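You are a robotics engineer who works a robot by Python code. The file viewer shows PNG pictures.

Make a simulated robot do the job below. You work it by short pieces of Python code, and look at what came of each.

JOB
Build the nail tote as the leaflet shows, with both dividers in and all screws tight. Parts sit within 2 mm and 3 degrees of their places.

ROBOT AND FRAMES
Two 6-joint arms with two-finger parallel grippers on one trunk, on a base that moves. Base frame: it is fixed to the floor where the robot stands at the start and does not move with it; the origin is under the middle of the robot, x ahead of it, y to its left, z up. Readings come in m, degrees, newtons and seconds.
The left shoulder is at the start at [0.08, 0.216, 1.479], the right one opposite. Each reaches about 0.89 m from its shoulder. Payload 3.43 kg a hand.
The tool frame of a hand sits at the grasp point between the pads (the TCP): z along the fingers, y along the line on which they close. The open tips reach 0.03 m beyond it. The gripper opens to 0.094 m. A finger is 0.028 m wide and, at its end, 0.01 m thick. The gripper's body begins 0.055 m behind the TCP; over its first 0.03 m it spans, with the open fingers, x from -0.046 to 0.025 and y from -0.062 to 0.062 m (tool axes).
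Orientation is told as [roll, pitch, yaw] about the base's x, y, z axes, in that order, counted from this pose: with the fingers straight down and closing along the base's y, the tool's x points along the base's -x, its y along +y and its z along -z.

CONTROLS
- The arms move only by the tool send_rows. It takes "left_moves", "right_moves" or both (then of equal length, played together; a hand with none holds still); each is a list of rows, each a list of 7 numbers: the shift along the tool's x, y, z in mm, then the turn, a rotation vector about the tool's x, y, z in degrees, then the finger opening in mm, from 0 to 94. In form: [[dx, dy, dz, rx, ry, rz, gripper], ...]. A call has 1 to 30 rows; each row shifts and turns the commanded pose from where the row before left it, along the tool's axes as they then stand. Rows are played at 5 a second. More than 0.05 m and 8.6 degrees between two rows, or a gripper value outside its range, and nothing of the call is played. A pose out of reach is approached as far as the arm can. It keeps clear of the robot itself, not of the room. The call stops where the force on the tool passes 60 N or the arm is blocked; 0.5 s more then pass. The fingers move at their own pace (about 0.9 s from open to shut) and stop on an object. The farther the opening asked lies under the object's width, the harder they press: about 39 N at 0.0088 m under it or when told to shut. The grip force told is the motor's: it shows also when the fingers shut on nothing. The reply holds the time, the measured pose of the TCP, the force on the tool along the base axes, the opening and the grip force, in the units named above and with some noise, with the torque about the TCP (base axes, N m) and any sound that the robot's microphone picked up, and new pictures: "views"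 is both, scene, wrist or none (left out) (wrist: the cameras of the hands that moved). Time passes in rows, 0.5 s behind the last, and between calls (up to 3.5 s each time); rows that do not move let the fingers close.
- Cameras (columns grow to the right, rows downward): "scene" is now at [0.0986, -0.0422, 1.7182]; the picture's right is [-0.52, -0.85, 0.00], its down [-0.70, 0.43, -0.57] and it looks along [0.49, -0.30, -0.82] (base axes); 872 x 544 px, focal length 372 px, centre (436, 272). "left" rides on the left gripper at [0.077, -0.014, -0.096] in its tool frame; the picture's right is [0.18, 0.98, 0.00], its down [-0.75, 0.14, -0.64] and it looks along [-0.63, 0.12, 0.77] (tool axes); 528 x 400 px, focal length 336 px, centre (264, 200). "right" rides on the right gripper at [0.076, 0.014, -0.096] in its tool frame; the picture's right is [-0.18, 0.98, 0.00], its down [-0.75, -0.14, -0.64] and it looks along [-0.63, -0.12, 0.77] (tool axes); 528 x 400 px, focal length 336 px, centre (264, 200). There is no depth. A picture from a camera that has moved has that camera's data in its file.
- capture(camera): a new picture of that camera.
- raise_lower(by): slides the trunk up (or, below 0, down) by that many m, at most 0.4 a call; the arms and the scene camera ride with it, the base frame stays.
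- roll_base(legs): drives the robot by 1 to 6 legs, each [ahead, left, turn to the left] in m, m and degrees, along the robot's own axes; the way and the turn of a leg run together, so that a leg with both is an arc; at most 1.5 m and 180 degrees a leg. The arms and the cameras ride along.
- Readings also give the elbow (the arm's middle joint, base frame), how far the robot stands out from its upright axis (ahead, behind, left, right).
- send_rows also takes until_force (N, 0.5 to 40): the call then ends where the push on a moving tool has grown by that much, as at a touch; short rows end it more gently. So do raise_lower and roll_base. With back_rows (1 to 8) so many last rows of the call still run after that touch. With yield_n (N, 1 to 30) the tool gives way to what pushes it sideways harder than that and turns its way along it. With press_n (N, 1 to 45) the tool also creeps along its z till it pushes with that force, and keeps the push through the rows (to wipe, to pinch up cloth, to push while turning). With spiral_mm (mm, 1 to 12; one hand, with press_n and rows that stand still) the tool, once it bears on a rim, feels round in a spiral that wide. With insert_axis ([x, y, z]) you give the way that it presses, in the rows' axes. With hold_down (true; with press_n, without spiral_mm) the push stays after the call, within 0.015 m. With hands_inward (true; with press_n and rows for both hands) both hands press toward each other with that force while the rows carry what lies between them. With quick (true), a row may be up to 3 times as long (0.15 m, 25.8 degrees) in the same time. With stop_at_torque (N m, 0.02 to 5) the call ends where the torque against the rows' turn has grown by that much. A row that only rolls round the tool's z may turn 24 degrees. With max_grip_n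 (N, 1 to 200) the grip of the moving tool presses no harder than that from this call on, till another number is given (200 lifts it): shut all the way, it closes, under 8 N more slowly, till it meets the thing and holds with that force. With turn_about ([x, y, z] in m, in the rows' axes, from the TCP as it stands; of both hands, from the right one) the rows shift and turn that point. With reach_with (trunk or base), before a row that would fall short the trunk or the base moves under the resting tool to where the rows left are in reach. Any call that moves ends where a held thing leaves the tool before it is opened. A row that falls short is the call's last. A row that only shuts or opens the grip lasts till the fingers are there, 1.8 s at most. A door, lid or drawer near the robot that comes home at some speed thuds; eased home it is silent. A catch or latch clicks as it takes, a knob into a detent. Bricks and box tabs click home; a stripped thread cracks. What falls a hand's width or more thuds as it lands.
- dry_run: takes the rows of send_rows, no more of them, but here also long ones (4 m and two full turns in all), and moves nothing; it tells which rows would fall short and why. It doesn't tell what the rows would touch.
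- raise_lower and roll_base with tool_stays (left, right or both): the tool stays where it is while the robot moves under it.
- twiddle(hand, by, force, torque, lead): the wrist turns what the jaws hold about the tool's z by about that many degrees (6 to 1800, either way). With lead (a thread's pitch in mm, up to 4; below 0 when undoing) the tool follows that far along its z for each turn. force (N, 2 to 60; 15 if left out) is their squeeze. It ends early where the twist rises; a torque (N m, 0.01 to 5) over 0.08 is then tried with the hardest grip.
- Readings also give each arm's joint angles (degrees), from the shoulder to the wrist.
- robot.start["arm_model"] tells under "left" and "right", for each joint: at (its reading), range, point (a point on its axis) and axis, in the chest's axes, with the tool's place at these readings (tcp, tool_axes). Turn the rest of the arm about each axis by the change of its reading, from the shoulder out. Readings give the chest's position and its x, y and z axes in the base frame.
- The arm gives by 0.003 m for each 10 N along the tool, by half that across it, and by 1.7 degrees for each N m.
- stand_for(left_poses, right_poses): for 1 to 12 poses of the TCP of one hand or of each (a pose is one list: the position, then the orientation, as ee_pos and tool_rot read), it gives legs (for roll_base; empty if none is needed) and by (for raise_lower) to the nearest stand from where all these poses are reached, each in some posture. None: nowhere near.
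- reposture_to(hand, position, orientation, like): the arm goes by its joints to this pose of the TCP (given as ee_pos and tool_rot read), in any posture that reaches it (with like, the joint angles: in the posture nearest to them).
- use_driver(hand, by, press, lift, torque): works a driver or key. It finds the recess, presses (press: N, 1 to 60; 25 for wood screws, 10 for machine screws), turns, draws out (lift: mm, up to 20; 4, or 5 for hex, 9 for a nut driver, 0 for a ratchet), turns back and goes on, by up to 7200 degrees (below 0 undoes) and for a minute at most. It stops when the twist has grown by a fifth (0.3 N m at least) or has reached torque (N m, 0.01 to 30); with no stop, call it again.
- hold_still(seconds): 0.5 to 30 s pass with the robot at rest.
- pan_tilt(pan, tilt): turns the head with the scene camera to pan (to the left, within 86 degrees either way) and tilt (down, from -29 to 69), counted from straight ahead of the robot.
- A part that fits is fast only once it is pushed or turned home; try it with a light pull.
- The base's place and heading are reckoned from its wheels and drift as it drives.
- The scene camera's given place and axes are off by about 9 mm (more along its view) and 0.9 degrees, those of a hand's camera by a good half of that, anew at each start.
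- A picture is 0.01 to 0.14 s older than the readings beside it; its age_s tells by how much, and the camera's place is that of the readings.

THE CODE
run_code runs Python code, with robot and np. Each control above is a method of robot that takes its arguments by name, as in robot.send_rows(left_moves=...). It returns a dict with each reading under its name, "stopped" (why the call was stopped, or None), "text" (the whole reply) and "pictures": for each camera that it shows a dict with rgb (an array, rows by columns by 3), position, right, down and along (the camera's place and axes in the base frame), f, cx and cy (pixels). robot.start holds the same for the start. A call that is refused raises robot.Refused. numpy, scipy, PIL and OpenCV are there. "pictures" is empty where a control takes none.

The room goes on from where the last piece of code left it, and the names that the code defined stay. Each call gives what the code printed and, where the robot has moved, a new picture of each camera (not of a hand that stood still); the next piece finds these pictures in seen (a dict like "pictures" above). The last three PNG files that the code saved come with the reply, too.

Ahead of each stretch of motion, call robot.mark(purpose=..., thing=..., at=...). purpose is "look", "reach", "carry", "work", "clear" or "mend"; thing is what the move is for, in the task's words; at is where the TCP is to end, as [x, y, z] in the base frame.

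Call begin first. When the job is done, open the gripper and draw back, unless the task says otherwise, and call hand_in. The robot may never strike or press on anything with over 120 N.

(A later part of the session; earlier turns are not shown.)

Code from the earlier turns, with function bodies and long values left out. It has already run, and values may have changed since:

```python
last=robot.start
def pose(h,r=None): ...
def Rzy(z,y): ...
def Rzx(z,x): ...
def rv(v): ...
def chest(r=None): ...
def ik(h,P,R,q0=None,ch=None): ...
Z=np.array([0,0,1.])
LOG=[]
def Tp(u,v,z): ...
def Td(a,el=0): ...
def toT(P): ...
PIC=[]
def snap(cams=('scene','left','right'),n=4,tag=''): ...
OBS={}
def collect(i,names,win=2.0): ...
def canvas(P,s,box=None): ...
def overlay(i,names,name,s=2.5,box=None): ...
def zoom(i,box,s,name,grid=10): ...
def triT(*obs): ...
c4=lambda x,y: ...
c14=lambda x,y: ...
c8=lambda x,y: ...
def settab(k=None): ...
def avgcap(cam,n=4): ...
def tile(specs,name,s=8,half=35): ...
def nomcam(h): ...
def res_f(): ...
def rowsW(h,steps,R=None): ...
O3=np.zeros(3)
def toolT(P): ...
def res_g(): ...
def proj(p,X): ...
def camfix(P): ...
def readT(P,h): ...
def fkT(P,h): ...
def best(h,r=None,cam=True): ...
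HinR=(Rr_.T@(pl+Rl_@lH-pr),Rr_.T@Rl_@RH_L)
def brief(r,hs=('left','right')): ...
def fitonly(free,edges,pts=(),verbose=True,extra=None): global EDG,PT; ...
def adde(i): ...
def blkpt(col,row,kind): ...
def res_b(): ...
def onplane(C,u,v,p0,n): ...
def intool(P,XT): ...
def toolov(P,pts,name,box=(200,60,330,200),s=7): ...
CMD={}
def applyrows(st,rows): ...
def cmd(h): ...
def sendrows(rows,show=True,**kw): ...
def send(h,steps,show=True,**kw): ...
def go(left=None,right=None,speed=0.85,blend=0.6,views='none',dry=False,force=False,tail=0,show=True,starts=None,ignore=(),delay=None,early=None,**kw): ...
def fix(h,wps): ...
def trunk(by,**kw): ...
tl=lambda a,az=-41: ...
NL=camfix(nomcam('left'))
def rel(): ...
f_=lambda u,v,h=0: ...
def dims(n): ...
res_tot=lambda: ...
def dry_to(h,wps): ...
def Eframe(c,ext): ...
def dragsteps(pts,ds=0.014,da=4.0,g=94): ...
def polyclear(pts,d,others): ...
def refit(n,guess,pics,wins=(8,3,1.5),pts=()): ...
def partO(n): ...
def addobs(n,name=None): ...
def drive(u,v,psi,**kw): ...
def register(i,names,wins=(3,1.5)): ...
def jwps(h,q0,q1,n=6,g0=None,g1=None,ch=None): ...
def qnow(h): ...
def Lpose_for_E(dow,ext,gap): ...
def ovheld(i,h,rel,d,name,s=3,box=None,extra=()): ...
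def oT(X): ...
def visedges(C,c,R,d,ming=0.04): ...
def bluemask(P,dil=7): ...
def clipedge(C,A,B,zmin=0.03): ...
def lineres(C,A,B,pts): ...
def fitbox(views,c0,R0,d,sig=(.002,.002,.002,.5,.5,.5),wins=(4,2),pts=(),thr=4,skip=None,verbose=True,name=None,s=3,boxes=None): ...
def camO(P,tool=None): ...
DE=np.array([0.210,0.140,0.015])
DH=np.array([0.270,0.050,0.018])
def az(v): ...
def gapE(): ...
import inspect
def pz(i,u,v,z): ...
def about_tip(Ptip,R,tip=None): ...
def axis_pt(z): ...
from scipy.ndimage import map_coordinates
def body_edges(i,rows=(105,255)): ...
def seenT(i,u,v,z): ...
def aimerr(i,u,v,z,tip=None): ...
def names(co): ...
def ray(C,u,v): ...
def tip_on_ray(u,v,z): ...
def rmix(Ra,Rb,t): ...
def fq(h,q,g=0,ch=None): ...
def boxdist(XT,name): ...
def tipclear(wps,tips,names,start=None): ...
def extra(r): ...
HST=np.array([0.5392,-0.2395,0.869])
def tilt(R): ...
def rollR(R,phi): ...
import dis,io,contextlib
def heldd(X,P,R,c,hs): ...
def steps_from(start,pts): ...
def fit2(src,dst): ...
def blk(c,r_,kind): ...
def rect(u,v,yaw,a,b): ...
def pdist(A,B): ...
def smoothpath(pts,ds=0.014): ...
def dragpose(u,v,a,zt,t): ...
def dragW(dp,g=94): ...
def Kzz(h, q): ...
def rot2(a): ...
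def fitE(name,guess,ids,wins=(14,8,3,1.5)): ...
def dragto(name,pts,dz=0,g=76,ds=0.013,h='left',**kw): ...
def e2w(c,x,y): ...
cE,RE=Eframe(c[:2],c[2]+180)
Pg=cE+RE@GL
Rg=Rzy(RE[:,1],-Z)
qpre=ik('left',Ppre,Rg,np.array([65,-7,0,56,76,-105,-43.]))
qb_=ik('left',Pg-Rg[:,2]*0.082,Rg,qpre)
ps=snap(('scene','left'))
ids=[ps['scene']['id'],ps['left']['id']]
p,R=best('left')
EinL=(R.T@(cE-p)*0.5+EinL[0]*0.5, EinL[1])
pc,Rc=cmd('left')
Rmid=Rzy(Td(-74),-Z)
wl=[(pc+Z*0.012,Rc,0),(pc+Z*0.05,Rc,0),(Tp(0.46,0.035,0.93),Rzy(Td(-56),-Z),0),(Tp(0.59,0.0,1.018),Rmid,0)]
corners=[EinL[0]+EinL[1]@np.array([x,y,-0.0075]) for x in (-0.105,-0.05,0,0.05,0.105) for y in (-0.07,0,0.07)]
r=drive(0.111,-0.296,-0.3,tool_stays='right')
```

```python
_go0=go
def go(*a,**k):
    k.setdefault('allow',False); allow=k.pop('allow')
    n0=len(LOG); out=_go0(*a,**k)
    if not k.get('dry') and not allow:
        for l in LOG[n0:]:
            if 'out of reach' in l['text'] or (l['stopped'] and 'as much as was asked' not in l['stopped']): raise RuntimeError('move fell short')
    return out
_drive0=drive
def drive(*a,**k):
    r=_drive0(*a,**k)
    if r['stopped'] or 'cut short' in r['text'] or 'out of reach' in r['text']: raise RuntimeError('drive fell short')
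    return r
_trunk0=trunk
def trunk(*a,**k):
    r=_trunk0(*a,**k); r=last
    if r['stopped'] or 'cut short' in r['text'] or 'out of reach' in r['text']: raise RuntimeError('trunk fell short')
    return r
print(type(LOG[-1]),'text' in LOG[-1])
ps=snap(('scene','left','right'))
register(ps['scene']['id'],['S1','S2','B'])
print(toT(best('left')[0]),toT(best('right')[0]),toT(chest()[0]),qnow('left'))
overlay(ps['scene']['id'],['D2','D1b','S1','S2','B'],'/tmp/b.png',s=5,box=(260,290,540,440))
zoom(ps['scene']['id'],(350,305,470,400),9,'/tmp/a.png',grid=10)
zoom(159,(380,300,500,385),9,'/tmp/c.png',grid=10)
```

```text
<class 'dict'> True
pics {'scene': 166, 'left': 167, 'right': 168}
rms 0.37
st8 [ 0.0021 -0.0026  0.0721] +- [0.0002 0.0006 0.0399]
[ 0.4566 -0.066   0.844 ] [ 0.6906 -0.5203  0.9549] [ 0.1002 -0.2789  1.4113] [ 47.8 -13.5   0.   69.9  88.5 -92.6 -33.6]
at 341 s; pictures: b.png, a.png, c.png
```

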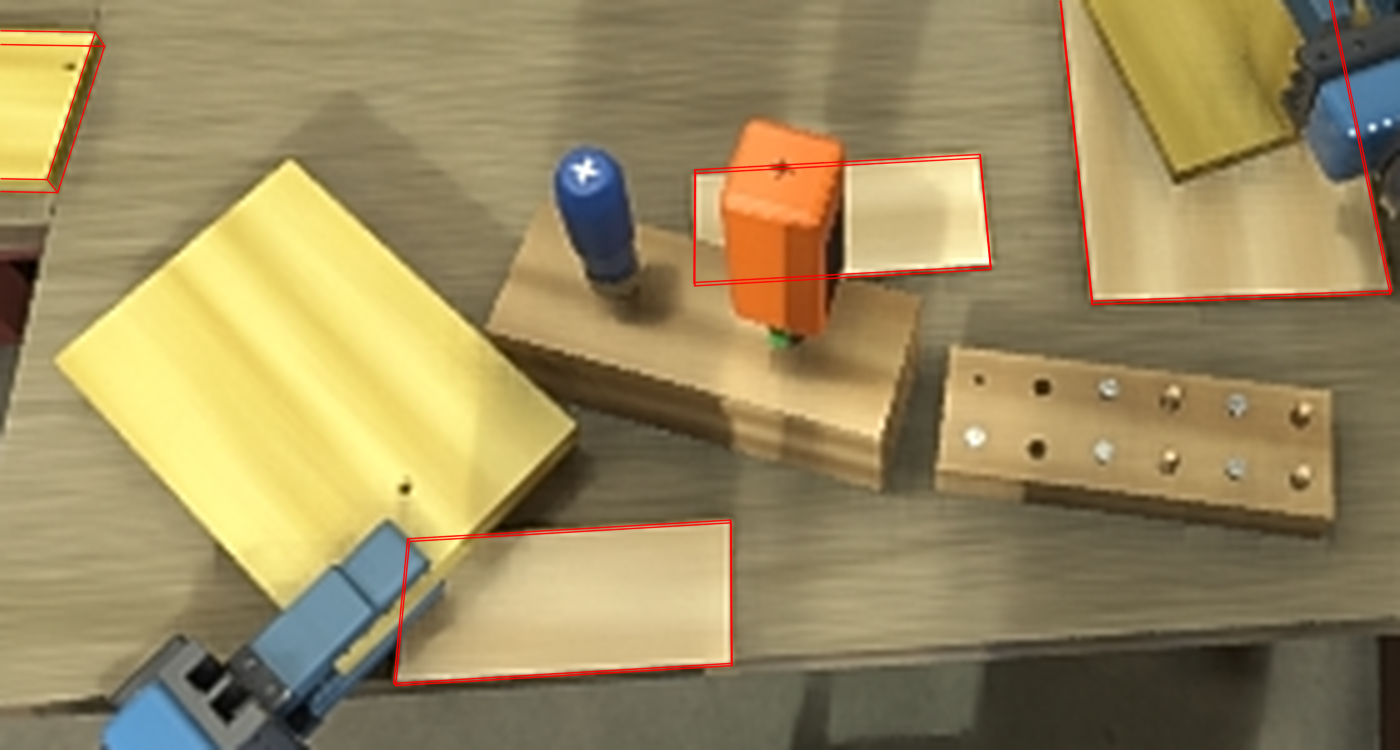

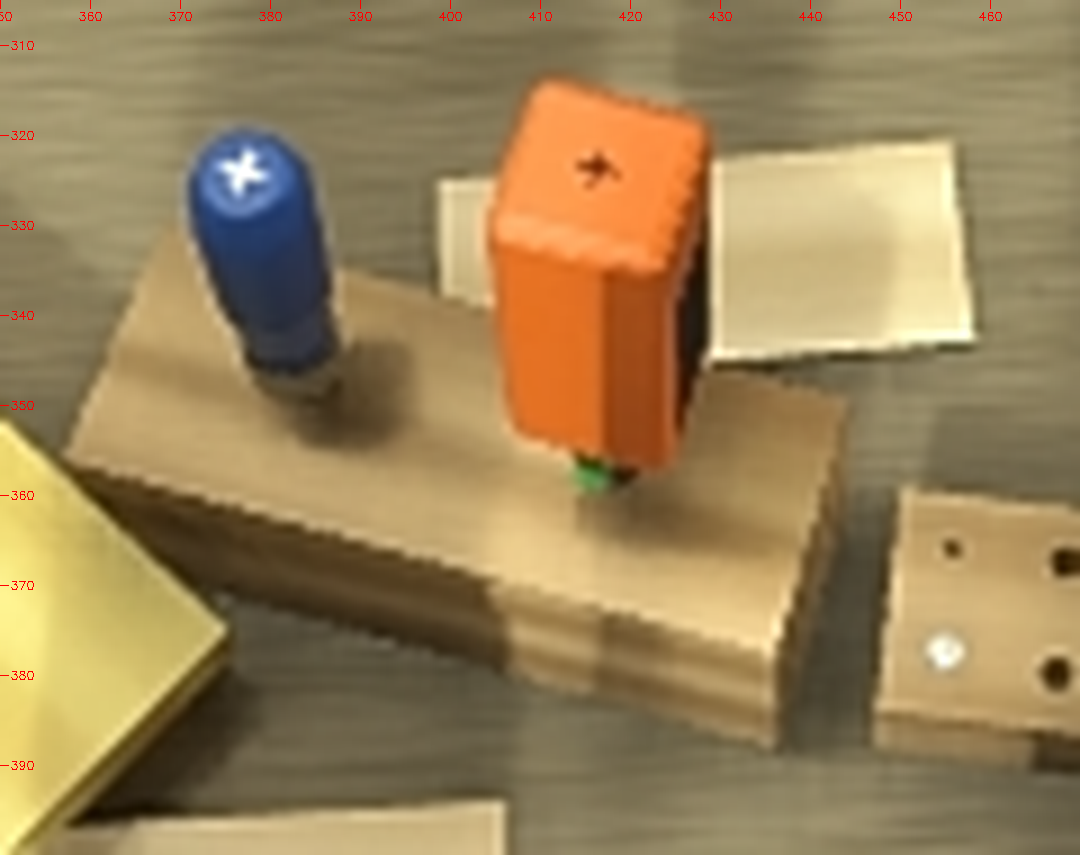

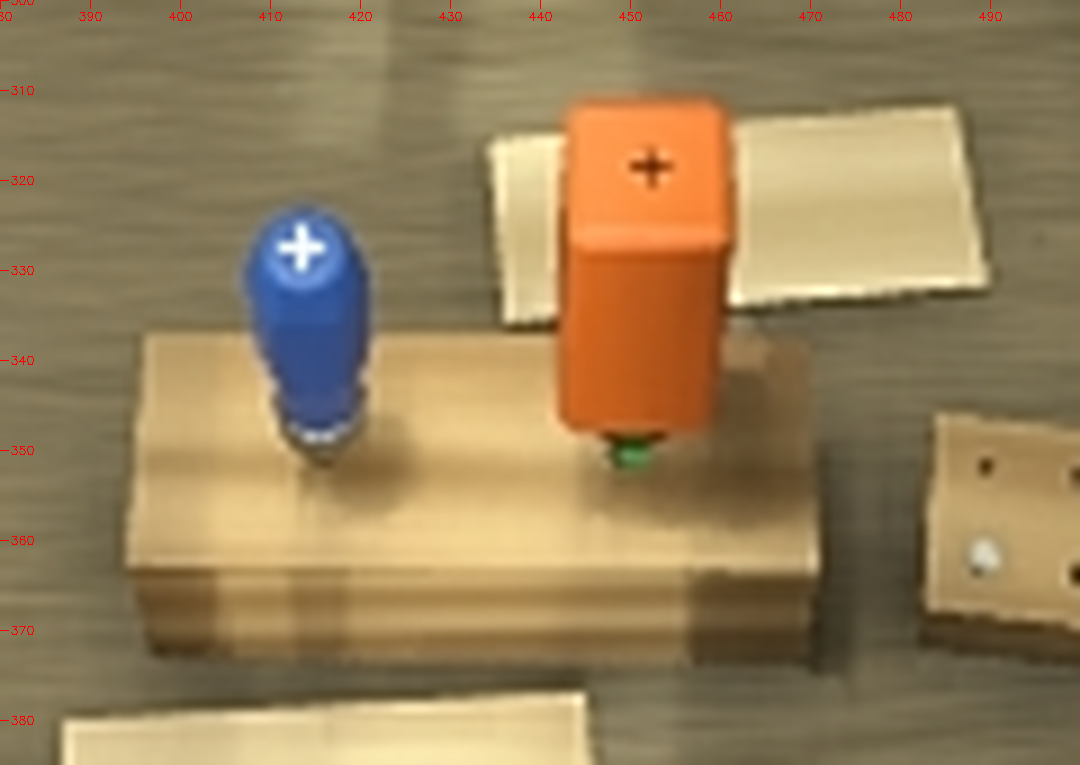

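```python
old=np.array([seenT(159,u,v,0.869)[:2] for u,v in ((396,337),(394,363),(471,363.3),(470,337.5))])
new=np.array([seenT(166,u,v,0.869)[:2] for u,v in ((369.5,329.5),(357.2,355.5),(436,377.3),(444.3,349.5))])
Rm_,t_,th=fit2(old,new); print(old,new,th,old.mean(0),new.mean(0),np.linalg.norm(new.mean(0)-old.mean(0)))
print('orange',seenT(159,452.3,318.4,1.0245),seenT(166,416.2,323.6,1.0245),Rm_@HST[:2]+t_)
print('blue',seenT(159,413.5,327.4,0.996),seenT(166,377,324.3,0.996))
print('screw00',seenT(166,454.9,377.3,0.8383),blk(0,0,'screw'))
print(robot.dry_run(left_moves=rowsW('left',[(Z*0.04,O3,0)]*4))['text'])
print(robot.dry_run(left_moves=rowsW('left',[(Td(110)*0.02,O3,0)]+[(Td(90)*0.02+Z*0.03,O3,0)]*3))['text'])
print(robot.dry_run(left_moves=rowsW('left',[(Td(50)*0.03+Z*0.01,O3,0)]+[(Td(45)*0.03+Z*0.03,O3,0)]*3))['text'])
print(last['left_elbow'],toT(last['left_elbow']))
```

```text
[[ 0.5854 -0.1044]
 [ 0.5149 -0.0989]
 [ 0.4996 -0.2888]
 [ 0.5691 -0.295 ]] [[ 0.6354 -0.1441]
 [ 0.5704 -0.1178]
 [ 0.5045 -0.2959]
 [ 0.5692 -0.32  ]] -15.819642799608364 [ 0.5422 -0.1968] [ 0.5699 -0.2194] 0.0357639947109307
orange [ 0.543  -0.2436  1.0245] [ 0.5585 -0.2631  1.0245] [ 0.5553 -0.2597]
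blue [ 0.5427 -0.1565  0.996 ] [ 0.5788 -0.1816  0.996 ]
screw00 [ 0.5124 -0.3397  0.8383] [ 0.5127 -0.3394  0.8383]
left hand would fall short: row 1, 2, 3, 4 (row 1: the arm would meet the robot's body; short by 0.041 m and 0.0 degrees; the last pose is in reach with the trunk moved by -0.6 m; with reach_with the robot looks for a place from which the rows are in reach)
left hand would fall short: row 2, 3, 4 (row 2: the arm would meet the robot's body; short by 0.009 m and 0.0 degrees; another posture of the arm reaches the last pose; with reach_with the robot looks for a place from which the rows are in reach)
every row is in reach
[0.1171, -0.1286, 1.0487] [ 0.1463 -0.0999  1.0487]
at 341 s; pictures: scene
```

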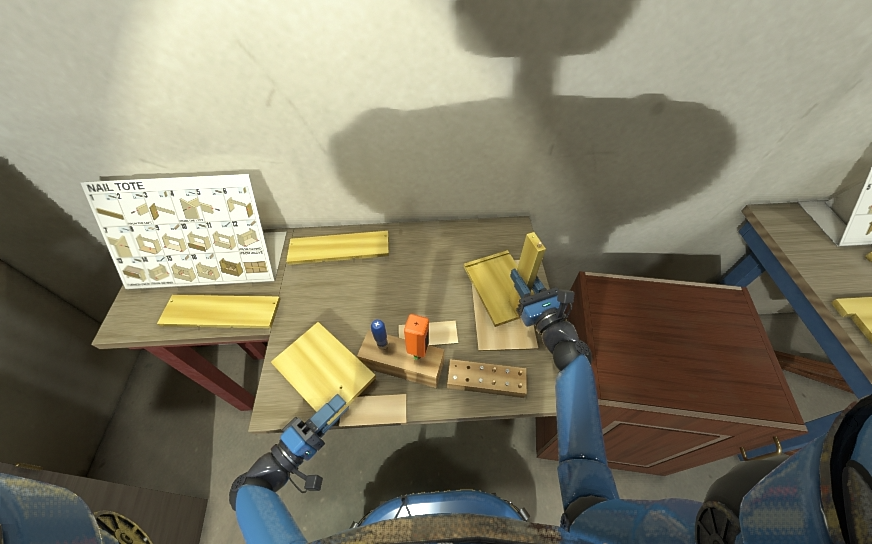

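```python
_sendrows0=sendrows
def sendrows(rows,show=True,nodry=False,**kw):
    if not nodry and any(np.abs(np.array(v)[:,:6]).max()>0 for v in rows.values()):
        t=robot.dry_run(**{h+'_moves':[list(map(float,x)) for x in v] for h,v in rows.items()})['text']
        if 'fall short' in t: raise RuntimeError('dry run: '+t[:500])
    return _sendrows0(rows,show,**kw)
def setstand(c,yaw,orange,blue):
    OBS['dblock']=([c[0],c[1],0.8372],[0.037,0.096,0.034],yaw)
    OBS['orange']=([orange[0],orange[1],0.95],[0.022,0.022,0.076],yaw); OBS['blue']=([blue[0],blue[1],0.92],[0.016,0.016,0.078],0)
setstand((0.5699,-0.2194),-20.2,(0.557,-0.2615),(0.5788,-0.1816))
CMD.clear()
pc,Rc=cmd('left')
wl=[(pc+Td(70)*0.03+Z*0.008,Rc,0),(pc+Td(62)*0.075+Z*0.045,Rc,0),(Tp(0.555,0.005,0.96),Rzy(Td(-55),-Z),0),(Tp(0.62,-0.04,1.02),Rzy(Td(-68),-Z),0)]
print(tipclear(wl[1:],corners,['dblock','blue','orange'],start=wl[0][:2]))
robot.mark(purpose='mend',thing='second end board',at=list(map(float,wl[-1][0])))
go(left=wl,speed=0.7)
r=trunk(1.504-chest()[0][2],tool_stays='right')
print(toT(best('left')[0]),toT(best('right')[0]))
ps=snap(('scene','left'))
```

```text
(np.float64(0.01972726799049221), 'dblock', array([ 0.552, -0.105,  0.868]))
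left rows 10 min margin 16.4 max step 4.7 end [ 31.  11.   0.  78.  90. -99.  -1.]
  near: {'table': (-0.014, 'body', 0)}
  CLASH left {'table': (-0.014, 'body', 0)}
Traceback (most recent call last):
  File "code168", line 16, in <module>
    go(left=wl,speed=0.7)
    ~~^^^^^^^^^^^^^^^^^^^
  File "code166", line 4, in go
    n0=len(LOG); out=_go0(*a,**k)
                     ~~~~^^^^^^^^
  File "code49", line 44, in go
    if not ok and not force: raise RuntimeError('path not ok')
                             ^^^^^^^^^^^^^^^^^^^^^^^^^^^^^^^^^
RuntimeError: path not ok
at 341 s; pictures: none, as the robot has not moved
```

```python
robot.mark(purpose='mend',thing='second end board',at=list(map(float,best('left')[0]+Z*0.093)))
r=trunk(1.504-chest()[0][2],tool_stays='right')
print(toT(best('left')[0]),toT(best('right')[0]))
ps=snap(('scene','left','right')); ids=[ps['scene']['id'],ps['left']['id']]
p,R=best('left')
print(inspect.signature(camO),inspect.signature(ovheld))
print(' | '.join(' '.join(l.split()) for l in (lambda b:(dis.dis(Lpose_for_E,file=b),b.getvalue())[1])(io.StringIO()).splitlines() if l.strip()).replace('LOAD_','')[:2500])
print(DE,DH,HinR)
```

```text
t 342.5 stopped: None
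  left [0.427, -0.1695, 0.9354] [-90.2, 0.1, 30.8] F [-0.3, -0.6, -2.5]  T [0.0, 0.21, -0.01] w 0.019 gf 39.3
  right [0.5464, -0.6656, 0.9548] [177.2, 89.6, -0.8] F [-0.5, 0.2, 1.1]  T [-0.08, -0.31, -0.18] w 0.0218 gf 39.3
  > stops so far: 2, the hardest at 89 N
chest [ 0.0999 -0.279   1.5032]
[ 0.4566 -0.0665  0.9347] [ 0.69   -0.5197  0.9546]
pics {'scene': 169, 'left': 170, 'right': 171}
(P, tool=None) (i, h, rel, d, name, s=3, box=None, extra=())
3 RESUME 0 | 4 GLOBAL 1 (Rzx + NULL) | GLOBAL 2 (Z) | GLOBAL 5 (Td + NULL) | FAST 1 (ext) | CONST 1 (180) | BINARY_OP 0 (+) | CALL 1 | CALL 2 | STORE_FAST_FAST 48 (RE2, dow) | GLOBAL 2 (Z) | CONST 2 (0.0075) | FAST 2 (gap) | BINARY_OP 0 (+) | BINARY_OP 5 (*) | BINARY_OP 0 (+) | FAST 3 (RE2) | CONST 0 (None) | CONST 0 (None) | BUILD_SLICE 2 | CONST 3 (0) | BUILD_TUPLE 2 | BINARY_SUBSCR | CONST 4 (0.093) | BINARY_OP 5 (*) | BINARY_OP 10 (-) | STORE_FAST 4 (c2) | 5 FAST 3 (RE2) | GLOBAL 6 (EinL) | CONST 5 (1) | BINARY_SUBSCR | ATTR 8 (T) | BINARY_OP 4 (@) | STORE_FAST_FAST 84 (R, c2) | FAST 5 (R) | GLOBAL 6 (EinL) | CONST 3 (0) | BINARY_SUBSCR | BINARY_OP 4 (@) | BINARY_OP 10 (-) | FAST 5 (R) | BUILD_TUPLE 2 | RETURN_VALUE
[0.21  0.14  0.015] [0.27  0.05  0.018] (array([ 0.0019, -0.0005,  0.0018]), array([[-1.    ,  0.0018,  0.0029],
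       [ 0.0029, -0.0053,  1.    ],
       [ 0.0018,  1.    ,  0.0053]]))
at 343 s; pictures: scene, right, left
```

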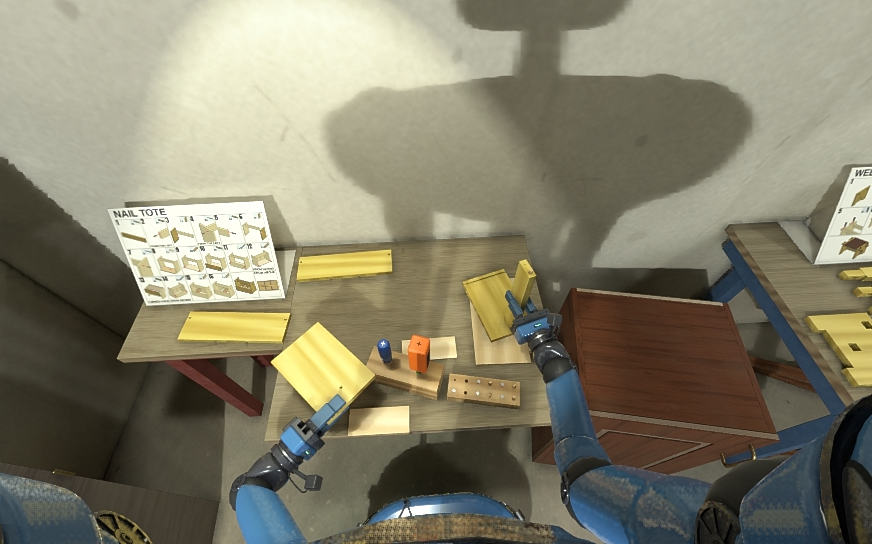

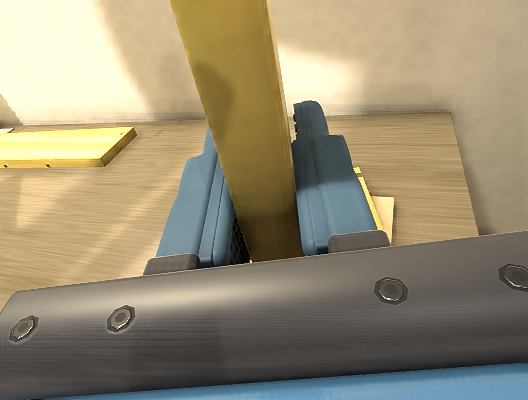

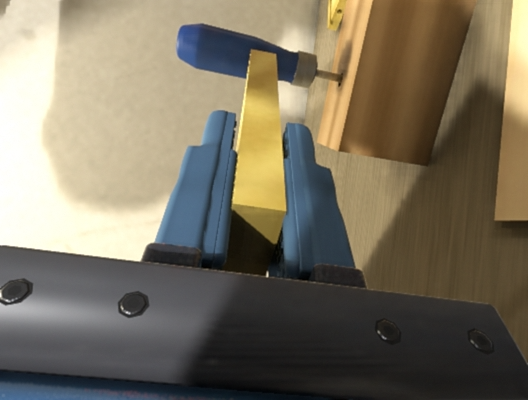

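```python
def fit_held(h,rel,d,ids,sig=(0.004,0.004,0.002,0.7,0.7,2.5),wins=(8,4,2),name='/tmp/f.png',**k):
    p,R=best(h)
    out=fitbox([(PIC[i],camO(PIC[i])) for i in ids],p+R@rel[0],R@rel[1],d,sig=sig,wins=wins,name=name,**k)
    return out,p,R
out,p,R=fit_held('left',EinL,DE,ids)
print(out)
```

```text
edges [5, 4] rms 0.43 shift mm/deg [-1.36  0.67 -0.69  0.23  0.26  0.27] +- [0.33 0.37 0.36 0.09 0.23 0.14]
(array([ 0.5283, -0.1608,  0.9341]), array([[-0.8563,  0.5164, -0.0033],
       [-0.5164, -0.8563,  0.001 ],
       [-0.0022,  0.0026,  1.    ]]))
at 343 s; pictures: f.png
```

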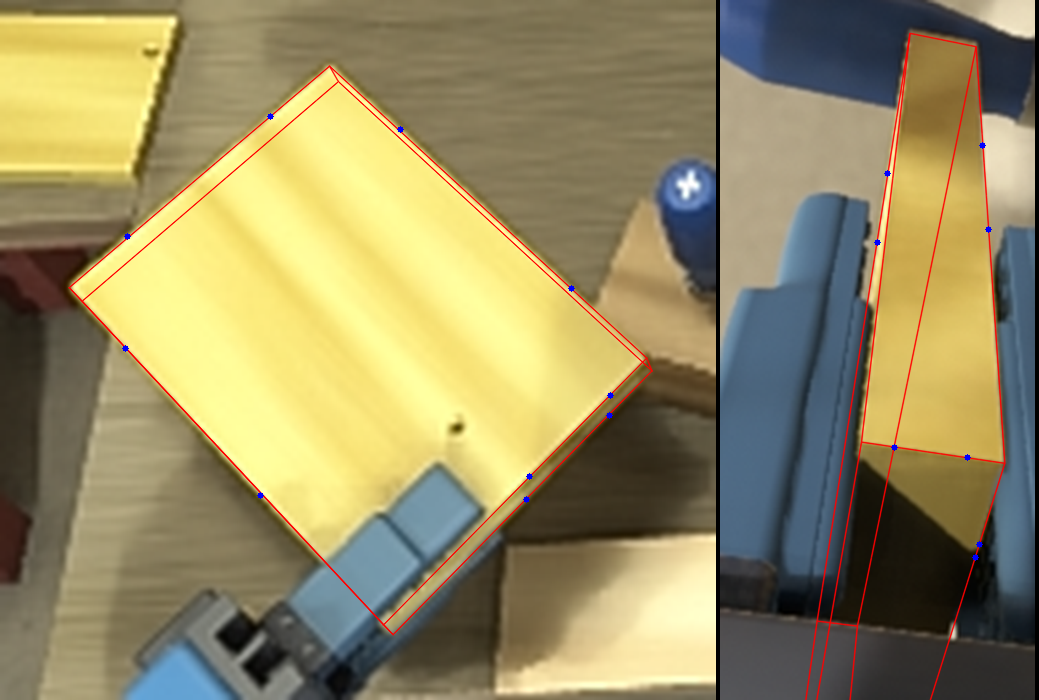

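```python
EinL=(R.T@(out[0]-p),R.T@out[1]); print(EinL)
pR,RR=best('right')
c1=pR+RR@np.array([-0.1415,0,0.081]); c1[2]=0.8043+0.0075; R1=Rzx(Z,-RR[:,2])
o1=fitbox([(PIC[169],camO(PIC[169]))],c1,R1,DE,sig=(0.004,0.004,0.0007,0.2,0.2,1.5),wins=(4,2),name='/tmp/f.png',s=6)
print(toT(o1[0]),az(-o1[1][:,0]), 'R az',az(RR[:,2]),toT(pR))
E1inR=(RR.T@(o1[0]-pR),RR.T@o1[1]); print(E1inR)
# handle top from the earlier hand picture
db=seenT(147,257.8,104.3,1.090); pl_=seenT(147,296.8,130.3,1.090)
print(db,pl_,np.degrees(np.arctan2(*(pl_-db)[1::-1])),np.linalg.norm(pl_-db))
rd=PIC[147]['read']; print(rd['right_ee_pos'],rd['right_tool_rot'])
a=seenT(147,342.5,131.5,0.819); b=seenT(147,419,46.5,0.819); print('End1 groove dir',np.degrees(np.arctan2(*(b-a)[1::-1])))
```

```text
(array([-0.0919,  0.0007,  0.0446]), array([[ 1.    , -0.0057,  0.0037],
       [ 0.0037,  0.0011, -1.    ],
       [ 0.0057,  1.    ,  0.0011]]))
edges [6] rms 1.27 shift mm/deg [-0.61 -0.85  0.13  0.05  0.07 -0.36] +- [0.66 0.67 0.69 0.2  0.19 0.5 ]
[ 0.7693 -0.4966  0.8119] 15.37535194608893 R az 15.735871724897166 [ 0.69   -0.5197  0.9546]
(array([-0.1433, -0.0009,  0.0816]), array([[ 0.0061, -0.0004,  1.    ],
       [-0.0063,  1.    ,  0.0005],
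       [-1.    , -0.0063,  0.0061]]))
[ 0.6792 -0.5187  1.09  ] [ 0.7044 -0.5118  1.09  ] 15.198296478834456 0.026173380723281625
[0.546, -0.6635, 0.9549] [12.9, 89.8, -165.1]
End1 groove dir 107.49260412503631
at 343 s; pictures: f.png
```

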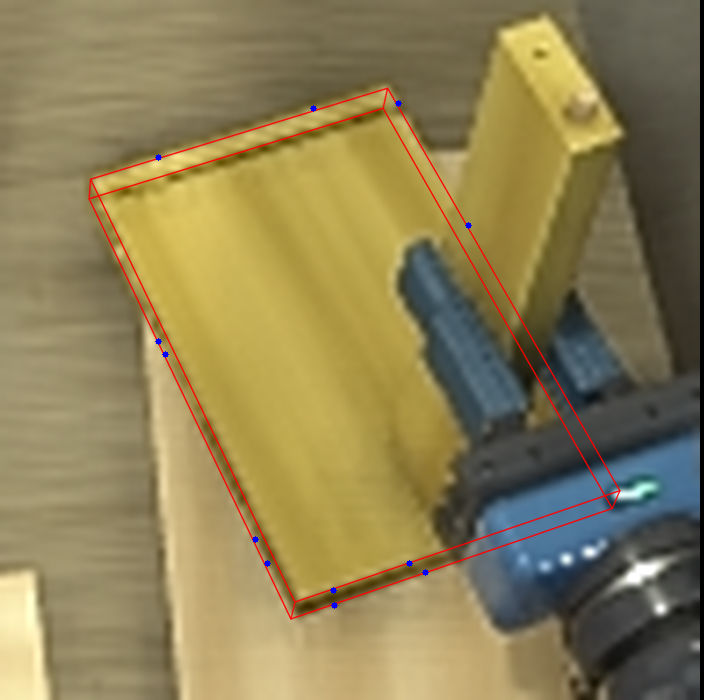

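```python
pr0,Rr0=cmd('right')
sh=Tp(-0.0174,0.015,0)-Tp(0,0,0)
wr=[(pr0+Z*0.004,Rr0,0),(pr0+Z*0.004+sh,Rr0,0),(pr0+sh-Z*0.0005,Rr0,0)]
rd=PIC[147]['read']; pR147,RR147=pose('right',rd)
dbT=db+ (toT(pr0+sh)-np.array([0.6903,-0.516,0.954]))*np.array([1,1,0]); print(dbT)
dow=Tp(*dbT)
EXT=15.5
Ph_,Rh_=Lpose_for_E(dow,EXT,0.022)
OBS['handle']=([0.673,-0.505,0.955],[0.025,0.009,0.137],16); OBS['E1']=([0.752,-0.482,0.812],[0.105,0.07,0.0075],16.0)
pc,Rc=cmd('left')
wl=[(pc+Td(45)*0.04+Z*0.03,Rc,0),(Tp(0.56,-0.04,1.05),Rzy(Td(-54),-Z),0),(Tp(0.635,-0.13,1.125),Rzy(Td(-68),-Z),0),(Tp(0.655,-0.30,1.14),Rh_,0),(Ph_+Z*0.015+Td(106)*0.04,Rh_,0),(Ph_,Rh_,0)]
print(tipclear(wl[:-1],corners,['dblock','blue','orange','handle']))
robot.mark(purpose='carry',thing='second end board',at=list(map(float,Ph_-Z*0.022)))
go(left=wl,right=wr,speed=0.75,early={'right':8},ignore=('handle',),tail=1)
ps=snap(('scene','left','right')); ids=[ps['scene']['id'],ps['left']['id']]
zoom(ids[1],(230,30,400,240),4.5,'/tmp/a.png',grid=10)
```

```text
[ 0.6614 -0.5073  1.09  ]
(np.float64(0.03017261351794406), 'blue', array([ 0.588, -0.136,  1.004]))
left rows 19 min margin 22.5 max step 5.9 end [-26.  18.   0.  70.  92. -49.  -3.]
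right rows 19 min margin 30.7 max step 0.7 end [ 12.   2.   0.  59. 133. -40.  39.]
t 347.6 stopped: None
  left [0.5208, -0.6028, 1.12] [-90.0, 0.2, 1.6] F [-0.9, 0.4, -2.3]  T [0.12, 0.21, 0.0] w 0.019 gf 38.5
  right [0.5331, -0.647, 0.9532] [-178.3, 89.6, 3.8] F [-1.6, -0.5, 4.0]  T [0.01, 0.41, 0.0] w 0.0217 gf 39.2
  > stops so far: 2, the hardest at 89 N
   left T [ 0.6503 -0.4651  1.1209] err mm [-0.7 -1.5  0.4] deg 0.09
   right T [ 0.6729 -0.505   0.9537] err mm [ 0.3 -0.4 -0.4] deg 0.05
pics {'scene': 172, 'left': 173, 'right': 174}
at 348 s; pictures: scene, right, left, a.png
```

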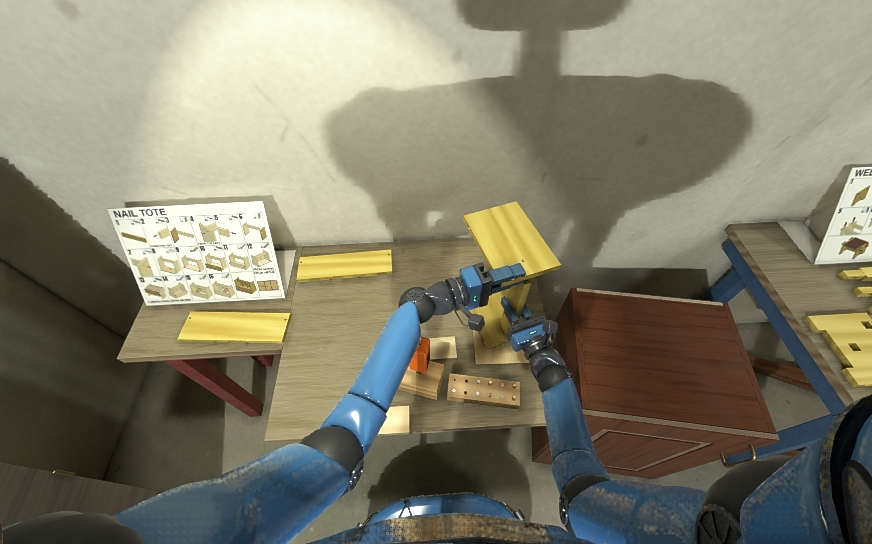

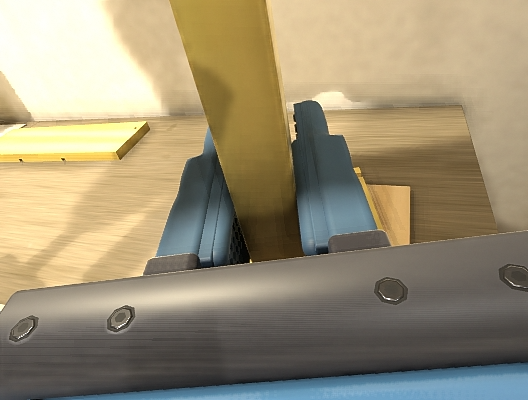

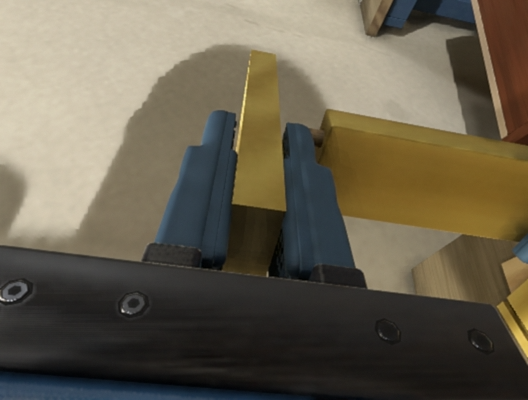

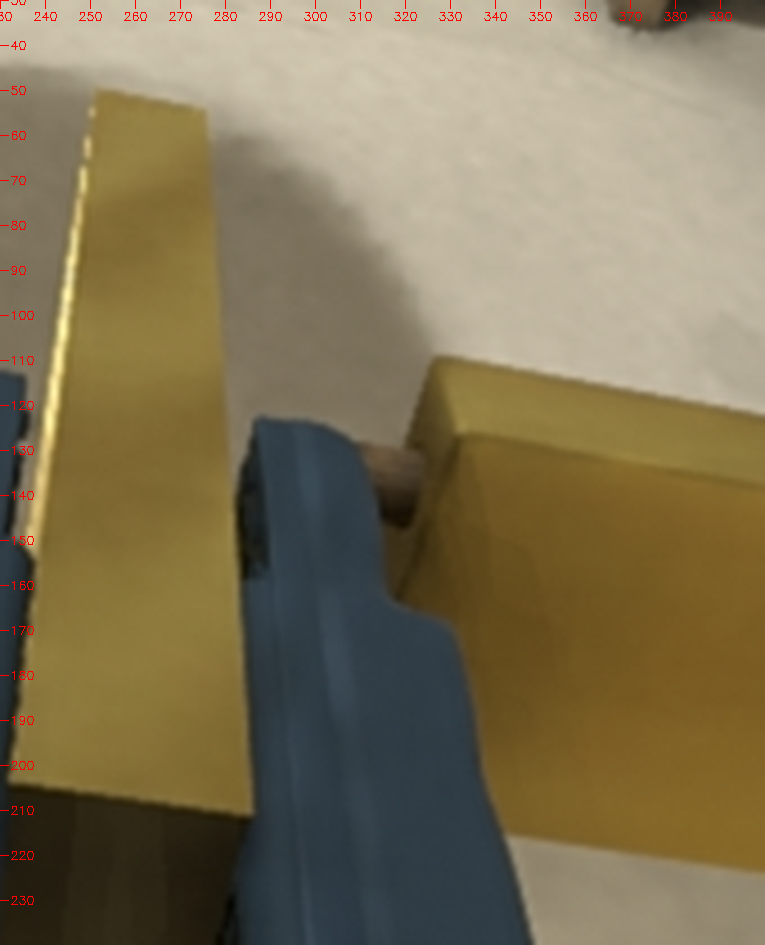

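```python
def fit_stack(ids,showf=True):
    pR,RR=best('right')
    RH=np.column_stack([Z,Td(15.5),np.cross(Z,Td(15.5))]); cH=pR+RR[:,2]*0.0018; cH[2]=1.090-0.135
    V=[(PIC[i],camO(PIC[i])) for i in ids]
    oH=fitbox(V,cH,RH,DH,sig=(0.0015,0.003,0.003,0.5,0.3,0.3),wins=(5,3,2),name='/tmp/f.png' if showf else None)
    p,R=best('left')
    oE=fitbox(V,p+R@EinL[0],R@EinL[1],DE,sig=(0.002,0.002,0.001,0.3,0.3,0.7),wins=(3,2),name='/tmp/g.png' if showf else None)
    dw=oH[0]+oH[1]@np.array([0.135,-0.013,0]); hole=oE[0]+oE[1]@np.array([0.093,0,-0.0075])
    print('dowel-hole in T mm',np.round((toT(dw)-toT(hole))*1000,1),'handle az',round(az(oH[1][:,1]),2),'end az',round(az(-oE[1][:,0]),2),'up',np.round(oH[1][:,0],4),np.round(oE[1][:,2],4))
    return oH,oE,dw,hole
oH,oE,dw,hole=fit_stack(ids)
print(proj(camO(PIC[ids[1]]),dw),proj(camO(PIC[ids[1]]),dw+Z*0.009))
```

```text
edges [4, 6] rms 1.79 shift mm/deg [ 0.06  0.82 -3.31  0.06  0.2   0.28] +- [0.23 0.38 0.53 0.33 0.2  0.16]
edges [5, 3] rms 1.14 shift mm/deg [ 0.19  0.13  0.59  0.04 -0.21 -0.23] +- [0.22 0.47 0.41 0.26 0.2  0.09]
dowel-hole in T mm [  3.7  -2.5 -23.2] handle az 15.56 end az 15.35 up [ 0.0049 -0.0033  1.    ] [0.0037 0.001  1.    ]
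[321.5309 139.3231] [303.4114 136.0989]
at 348 s; pictures: f.png, g.png
```

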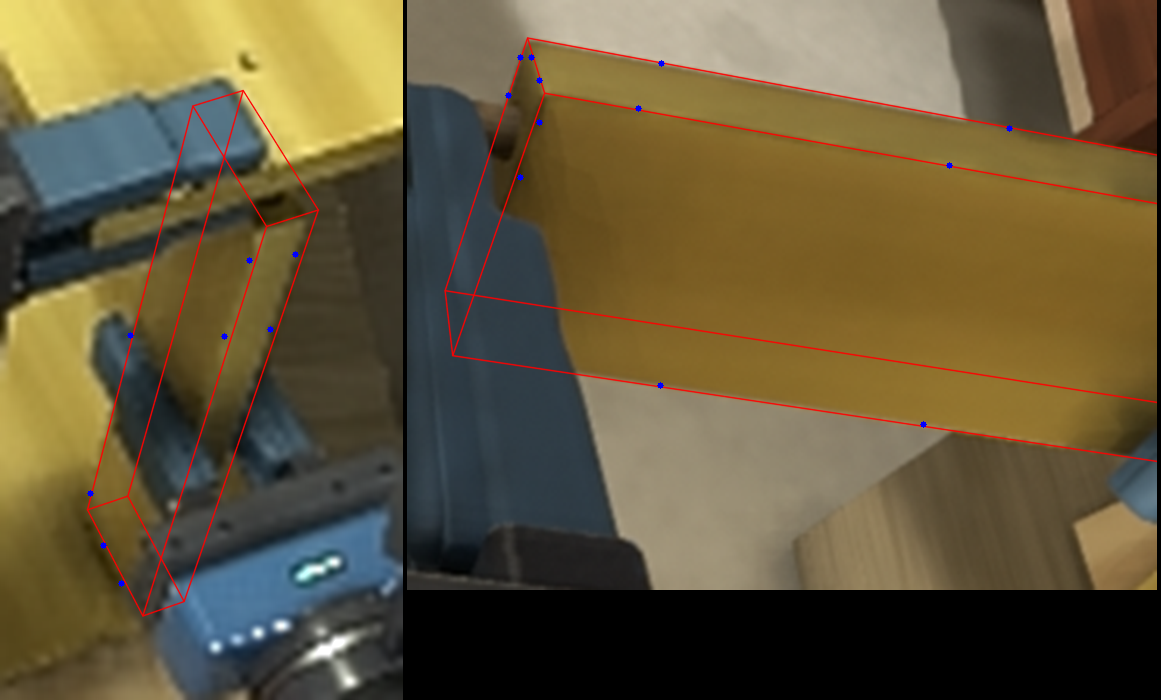

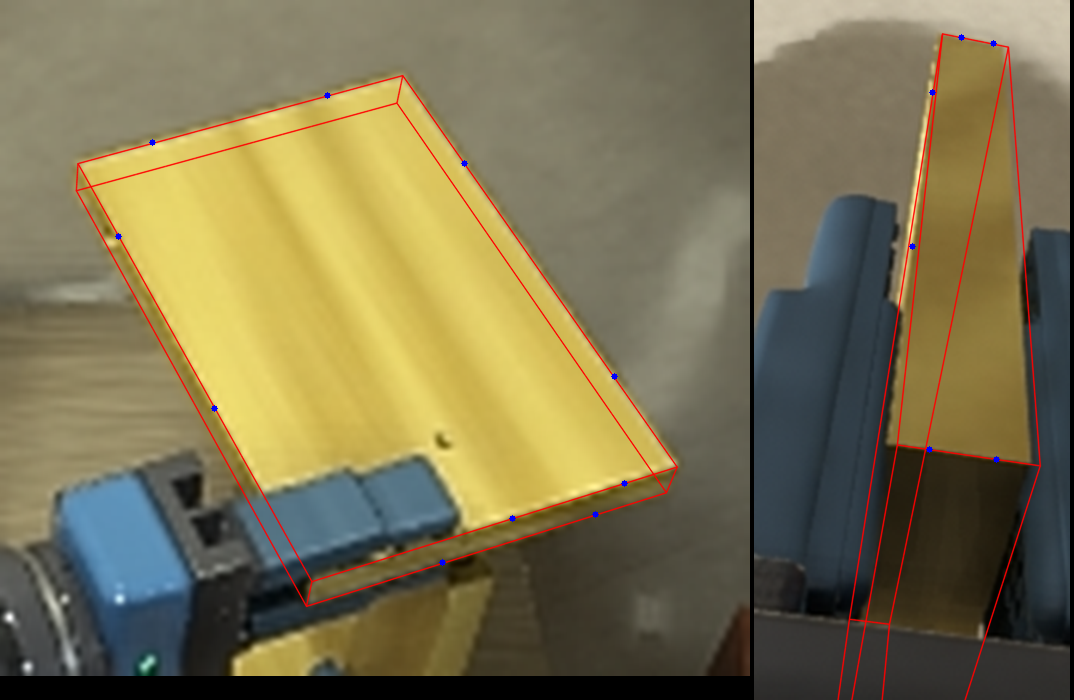

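```python
from scipy.ndimage import gaussian_filter
from scipy.optimize import least_squares
def edge_line(i,a,b,win=4,n=40,ret=False,chan=None):
    """subpixel straight edge near the segment a-b; returns two points on it"""
    im=np.asarray(PIC[i].get('mean',PIC[i]['rgb']),float); a=np.array(a,float); b=np.array(b,float)
    t=(b-a)/np.linalg.norm(b-a); nn=np.array([-t[1],t[0]]); s=np.arange(-win,win+0.01,0.25); offs=[];ws=[]
    ts=np.linspace(0,1,n)
    for k in ts:
        P_=a+(b-a)*k; prof=0
        for dt in (-1,0,1):
            X=P_[None]+s[:,None]*nn+dt*t
            prof=prof+np.stack([map_coordinates(im[...,c],[X[:,1],X[:,0]],order=1,mode='nearest') for c in range(3)],1)/3
        g=np.linalg.norm(np.gradient(gaussian_filter(prof,(2,0)),axis=0),axis=1); j=int(np.argmax(g[2:-2]))+2
        lo,hi=max(j-5,0),min(j+6,len(s)); w=np.maximum(g[lo:hi]-0.5*g[j],0); offs.append((s[lo:hi]*w).sum()/w.sum()); ws.append(g[j])
    offs=np.array(offs); m=np.ones(n,bool)
    for it in range(4):
        c=np.polyfit(ts[m],offs[m],1); e=offs-np.polyval(c,ts); m=np.abs(e)<max(0.25,2*np.median(np.abs(e))*1.5)
    return a+nn*c[1],b+nn*(c[0]+c[1]),round(float(e[m].std()),2),int(m.sum())
def plane_of(C,a,b):
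    o,d1=ray(C,*a); o,d2=ray(C,*b); n=np.cross(d1,d2); return o,n/np.linalg.norm(n)
zoom(100,(225,40,528,250),3.3,'/tmp/a.png',grid=20); zoom(173,(225,40,528,250),3.3,'/tmp/b.png',grid=20)
```

```text
at 348 s; pictures: a.png, b.png
```

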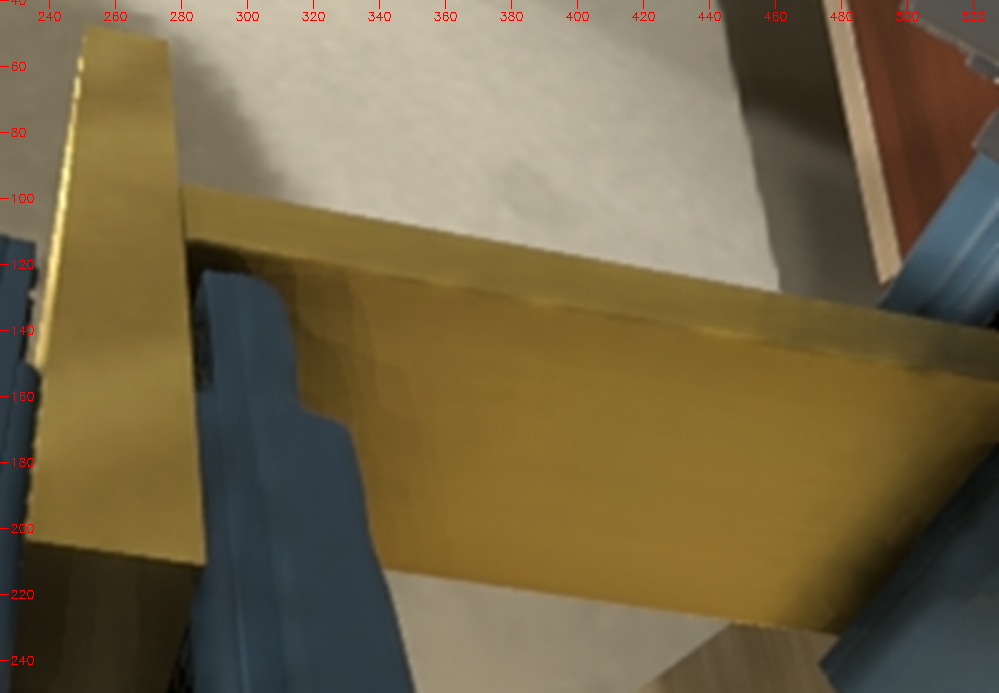

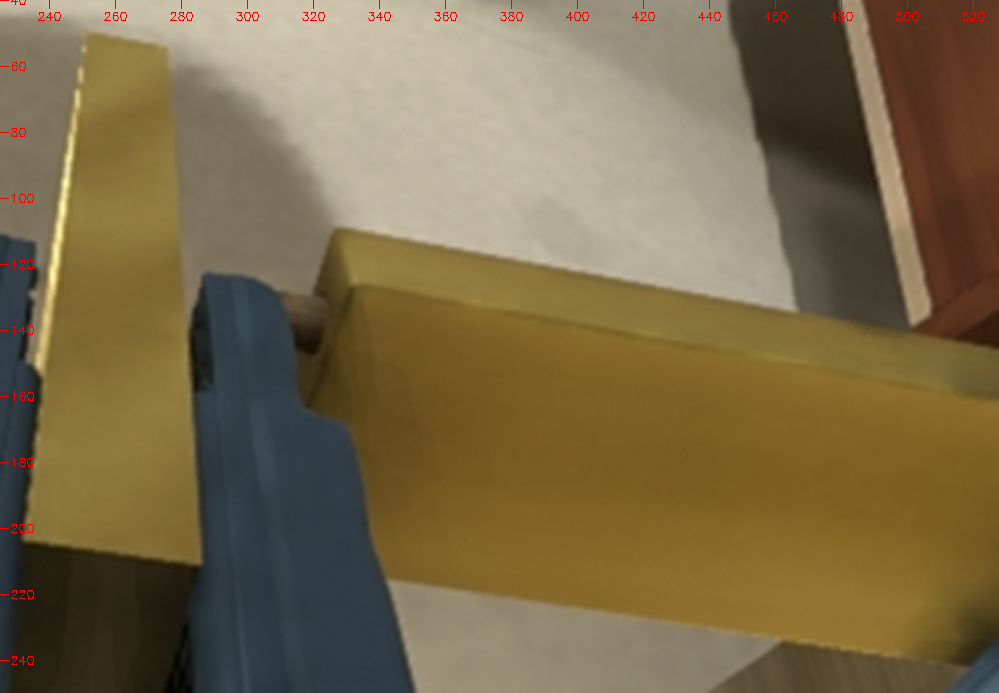

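```python
def bearing(i,a,b,y,win=3):
    A,B,s_,n_=edge_line(i,a,b,win=win)
    o,n=plane_of(NL,A,B)
    # line in the plane y=const (tool frame): n.(X-o)=0
    return n,o,y,s_,n_
def solve2(obs,pts,rot,x0):
    def f(x):
        return [ (n@(np.array([x[0]+(rot2(rot)@p_)[0],y,x[1]+(rot2(rot)@p_)[1]])-o))*1000 for (n,o,y,_,_),p_ in zip(obs,pts)]
    s=least_squares(f,x0); return s.x,np.round(s.fun,2)
TH=0.0175
hp=[np.array([0.012,TH/2]),np.array([0.012,-TH/2]),np.array([-0.038,-TH/2])]   # handle corners from the dowel, tool (x,z)
ep=[np.array([0.012,0.07]),np.array([0.012,-0.07])]
res={}
for i,hl,el,y in ((100,[((315,102),(455,127)),((345,124),(480,148)),((346,213),(440,228))],[((253,48.5),(274,52.3)),((236,204.5),(284,210.7))],0.0075),
                  (173,[((332,110),(460,133)),((340,127.5),(500,156)),((346,216),(450,232))],[((253,50),(274,53.7)),((236,204.7),(284,211))],0.030)):
    oh=[bearing(i,a,b,y) for a,b in hl]; oe=[bearing(i,a,b,0) for a,b in el]
    print([o[3:] for o in oh+oe])
    for rot in (0,):
        xh,fh=solve2(oh,hp,rot,[0.003,0.044]); 
        for re_ in (-0.3,0,0.3):
            xe,fe=solve2(oe,ep,re_,[0.003,0.044]); print(i,re_,np.round(xh*1000,1),fh,np.round(xe*1000,1),'dowel-hole',np.round((xh-xe)*1000,1))
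print(best('left')[1])
```

```text
[(0.05, 40), (0.39, 32), (0.05, 40), (0.08, 40), (0.08, 40)]
100 -0.3 [ 1.8 47.3] [ 0.11 -0.13  0.02] [ 3.3 44.6] dowel-hole [-1.5  2.7]
100 0 [ 1.8 47.3] [ 0.11 -0.13  0.02] [ 4.  43.3] dowel-hole [-2.2  4. ]
100 0.3 [ 1.8 47.3] [ 0.11 -0.13  0.02] [ 4.7 42. ] dowel-hole [-2.9  5.3]
[(0.05, 40), (0.21, 37), (0.06, 40), (0.07, 40), (0.07, 40)]
173 -0.3 [-0.1 47.6] [-0.09  0.11 -0.02] [ 1.7 46.3] dowel-hole [-1.9  1.3]
173 0 [-0.1 47.6] [-0.09  0.11 -0.02] [ 2.5 44.9] dowel-hole [-2.6  2.6]
173 0.3 [-0.1 47.6] [-0.09  0.11 -0.02] [ 3.2 43.6] dowel-hole [-3.3  3.9]
[[-0.9996 -0.0038  0.0277]
 [-0.0277 -0.0014 -0.9996]
 [ 0.0039 -1.      0.0013]]
at 348 s; pictures: none, as the robot has not moved
```

```python
zoom(147,(280,0,450,160),5,'/tmp/a.png',grid=10)
def lineT(i,a,b,z,win=2.5):
    A,B,s_,n_=edge_line(i,a,b,win=win); X,Y=seenT(i,*A,z),seenT(i,*B,z)
    return round(float(np.degrees(np.arctan2(*(Y-X)[1::-1]))),2),s_,n_,np.round(X,4),np.round(Y,4)
print(lineT(147,(351,128),(422,56),0.8193))
print(lineT(147,(383,4),(419,42),0.8193,win=1.5))
print(lineT(147,(252,82),(318,126),1.090,win=2.5))
print(lineT(147,(233,107),(283,138),1.090,win=2.5))
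for i in (138,146,169):
    pR_,RR_=pose('right',PIC[i]['read']); print(i,az(RR_[:,2]))
print(az(best('right')[1][:,2]))
print(lineT(138,(459,286),(497,273.5),0.8193,win=1.5),lineT(138,(459,291),(484,343),0.812,win=2))
```

```text
(105.96, 0.08, 39, array([ 0.8866, -0.5207,  0.8193]), array([ 0.8526, -0.4018,  0.8193]))
(12.64, 0.23, 38, array([ 0.769 , -0.4137,  0.8193]), array([ 0.8343, -0.399 ,  0.8193]))
(16.28, 0.05, 32, array([ 0.6682, -0.5127,  1.09  ]), array([ 0.7094, -0.5007,  1.09  ]))
(16.43, 0.1, 38, array([ 0.6722, -0.53  ,  1.09  ]), array([ 0.7035, -0.5208,  1.09  ]))
138 15.57204270774469
146 15.671986009575127
169 15.67213009918995
15.76644728632822
(-73.57, 0.03, 40, array([ 0.8548, -0.4033,  0.8193]), array([ 0.8914, -0.5275,  0.8193])) (-161.75, 0.31, 35, array([ 0.8371, -0.3998,  0.812 ]), array([ 0.6623, -0.4574,  0.812 ]))
at 348 s; pictures: a.png
```

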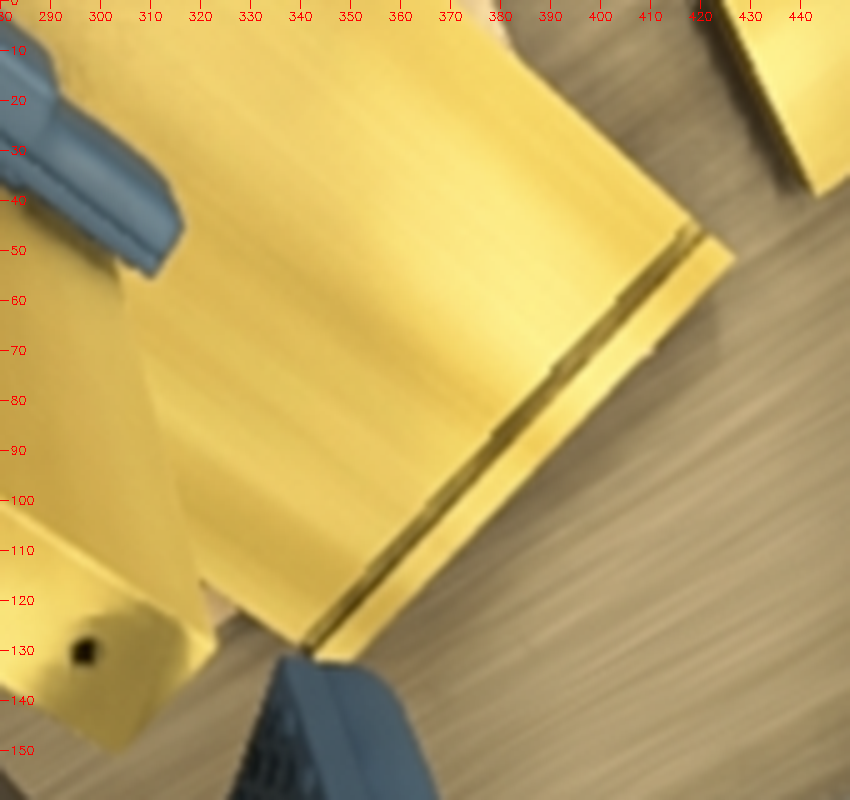

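```python
print(seenT(147,427,51.3,0.8193), lineT(172,(465,215.5),(516,201.5),1.128,win=1.5), lineT(172,(518,204),(559,265),1.128,win=1.5))
pa,Ra=best('left')
hole=pa+Ra@(EinL[0]+EinL[1]@np.array([0.093,0,-0.0075]))
dR=rv([0,0,0.65]); dP=(dR@(pa-hole)-(pa-hole))+Tp(0.00055,0.001,0)-Tp(0,0,0)
print(dP)
robot.mark(purpose='carry',thing='second end board',at=list(map(float,pa-Z*0.023)))
r=send('left',[(dP-Z*0.007,np.array([0,0,0.65]),0)]+[(-Z*0.003,O3,0)]*7,until_force=4)
p,R=best('left'); print('moved',np.round((p-pa)*1000,1),'gap',toT(p+R@EinL[0])[2]-0.0075-1.090)
ps=snap(('scene','left')); ids=[ps['scene']['id'],ps['left']['id']]
zoom(ids[1],(225,40,420,250),4.5,'/tmp/a.png',grid=20)
```

```text
[ 0.8508 -0.3948  0.8193] (-74.57, 0.05, 40, array([ 0.8356, -0.3917,  1.128 ]), array([ 0.8716, -0.5223,  1.128 ])) (-164.95, 0.1, 39, array([ 0.8609, -0.5261,  1.128 ]), array([ 0.67  , -0.5774,  1.128 ]))
[0.0003 0.0008 0.    ]
t 349.4 stopped: stopped in row 6 (left hand): the force on the tool changed by as much as was asked; the commanded pose now lies on the row's line, as far along as the tool got
  left [0.5225, -0.6002, 1.1085] [-90.1, 0.1, 2.1] F [0.0, 0.8, -2.2]  T [0.04, 0.19, 0.0] w 0.019 gf 38.6
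  right [0.5333, -0.6471, 0.9532] [-179.9, 89.7, 2.2] F [0.2, 0.1, 2.1]  T [0.0, 0.04, -0.04] w 0.0218 gf 38.8
  > stops so far: 2, the hardest at 89 N
  > stopped in row 6 (left hand): the force on the tool changed by as much as was asked; the commanded pose now lies on the row's line, as far along as the tool got
moved [  0.5   2.3 -13.2] gap 0.00940736946379328
pics {'scene': 175, 'left': 176}
at 349 s; pictures: scene, left, a.png
```

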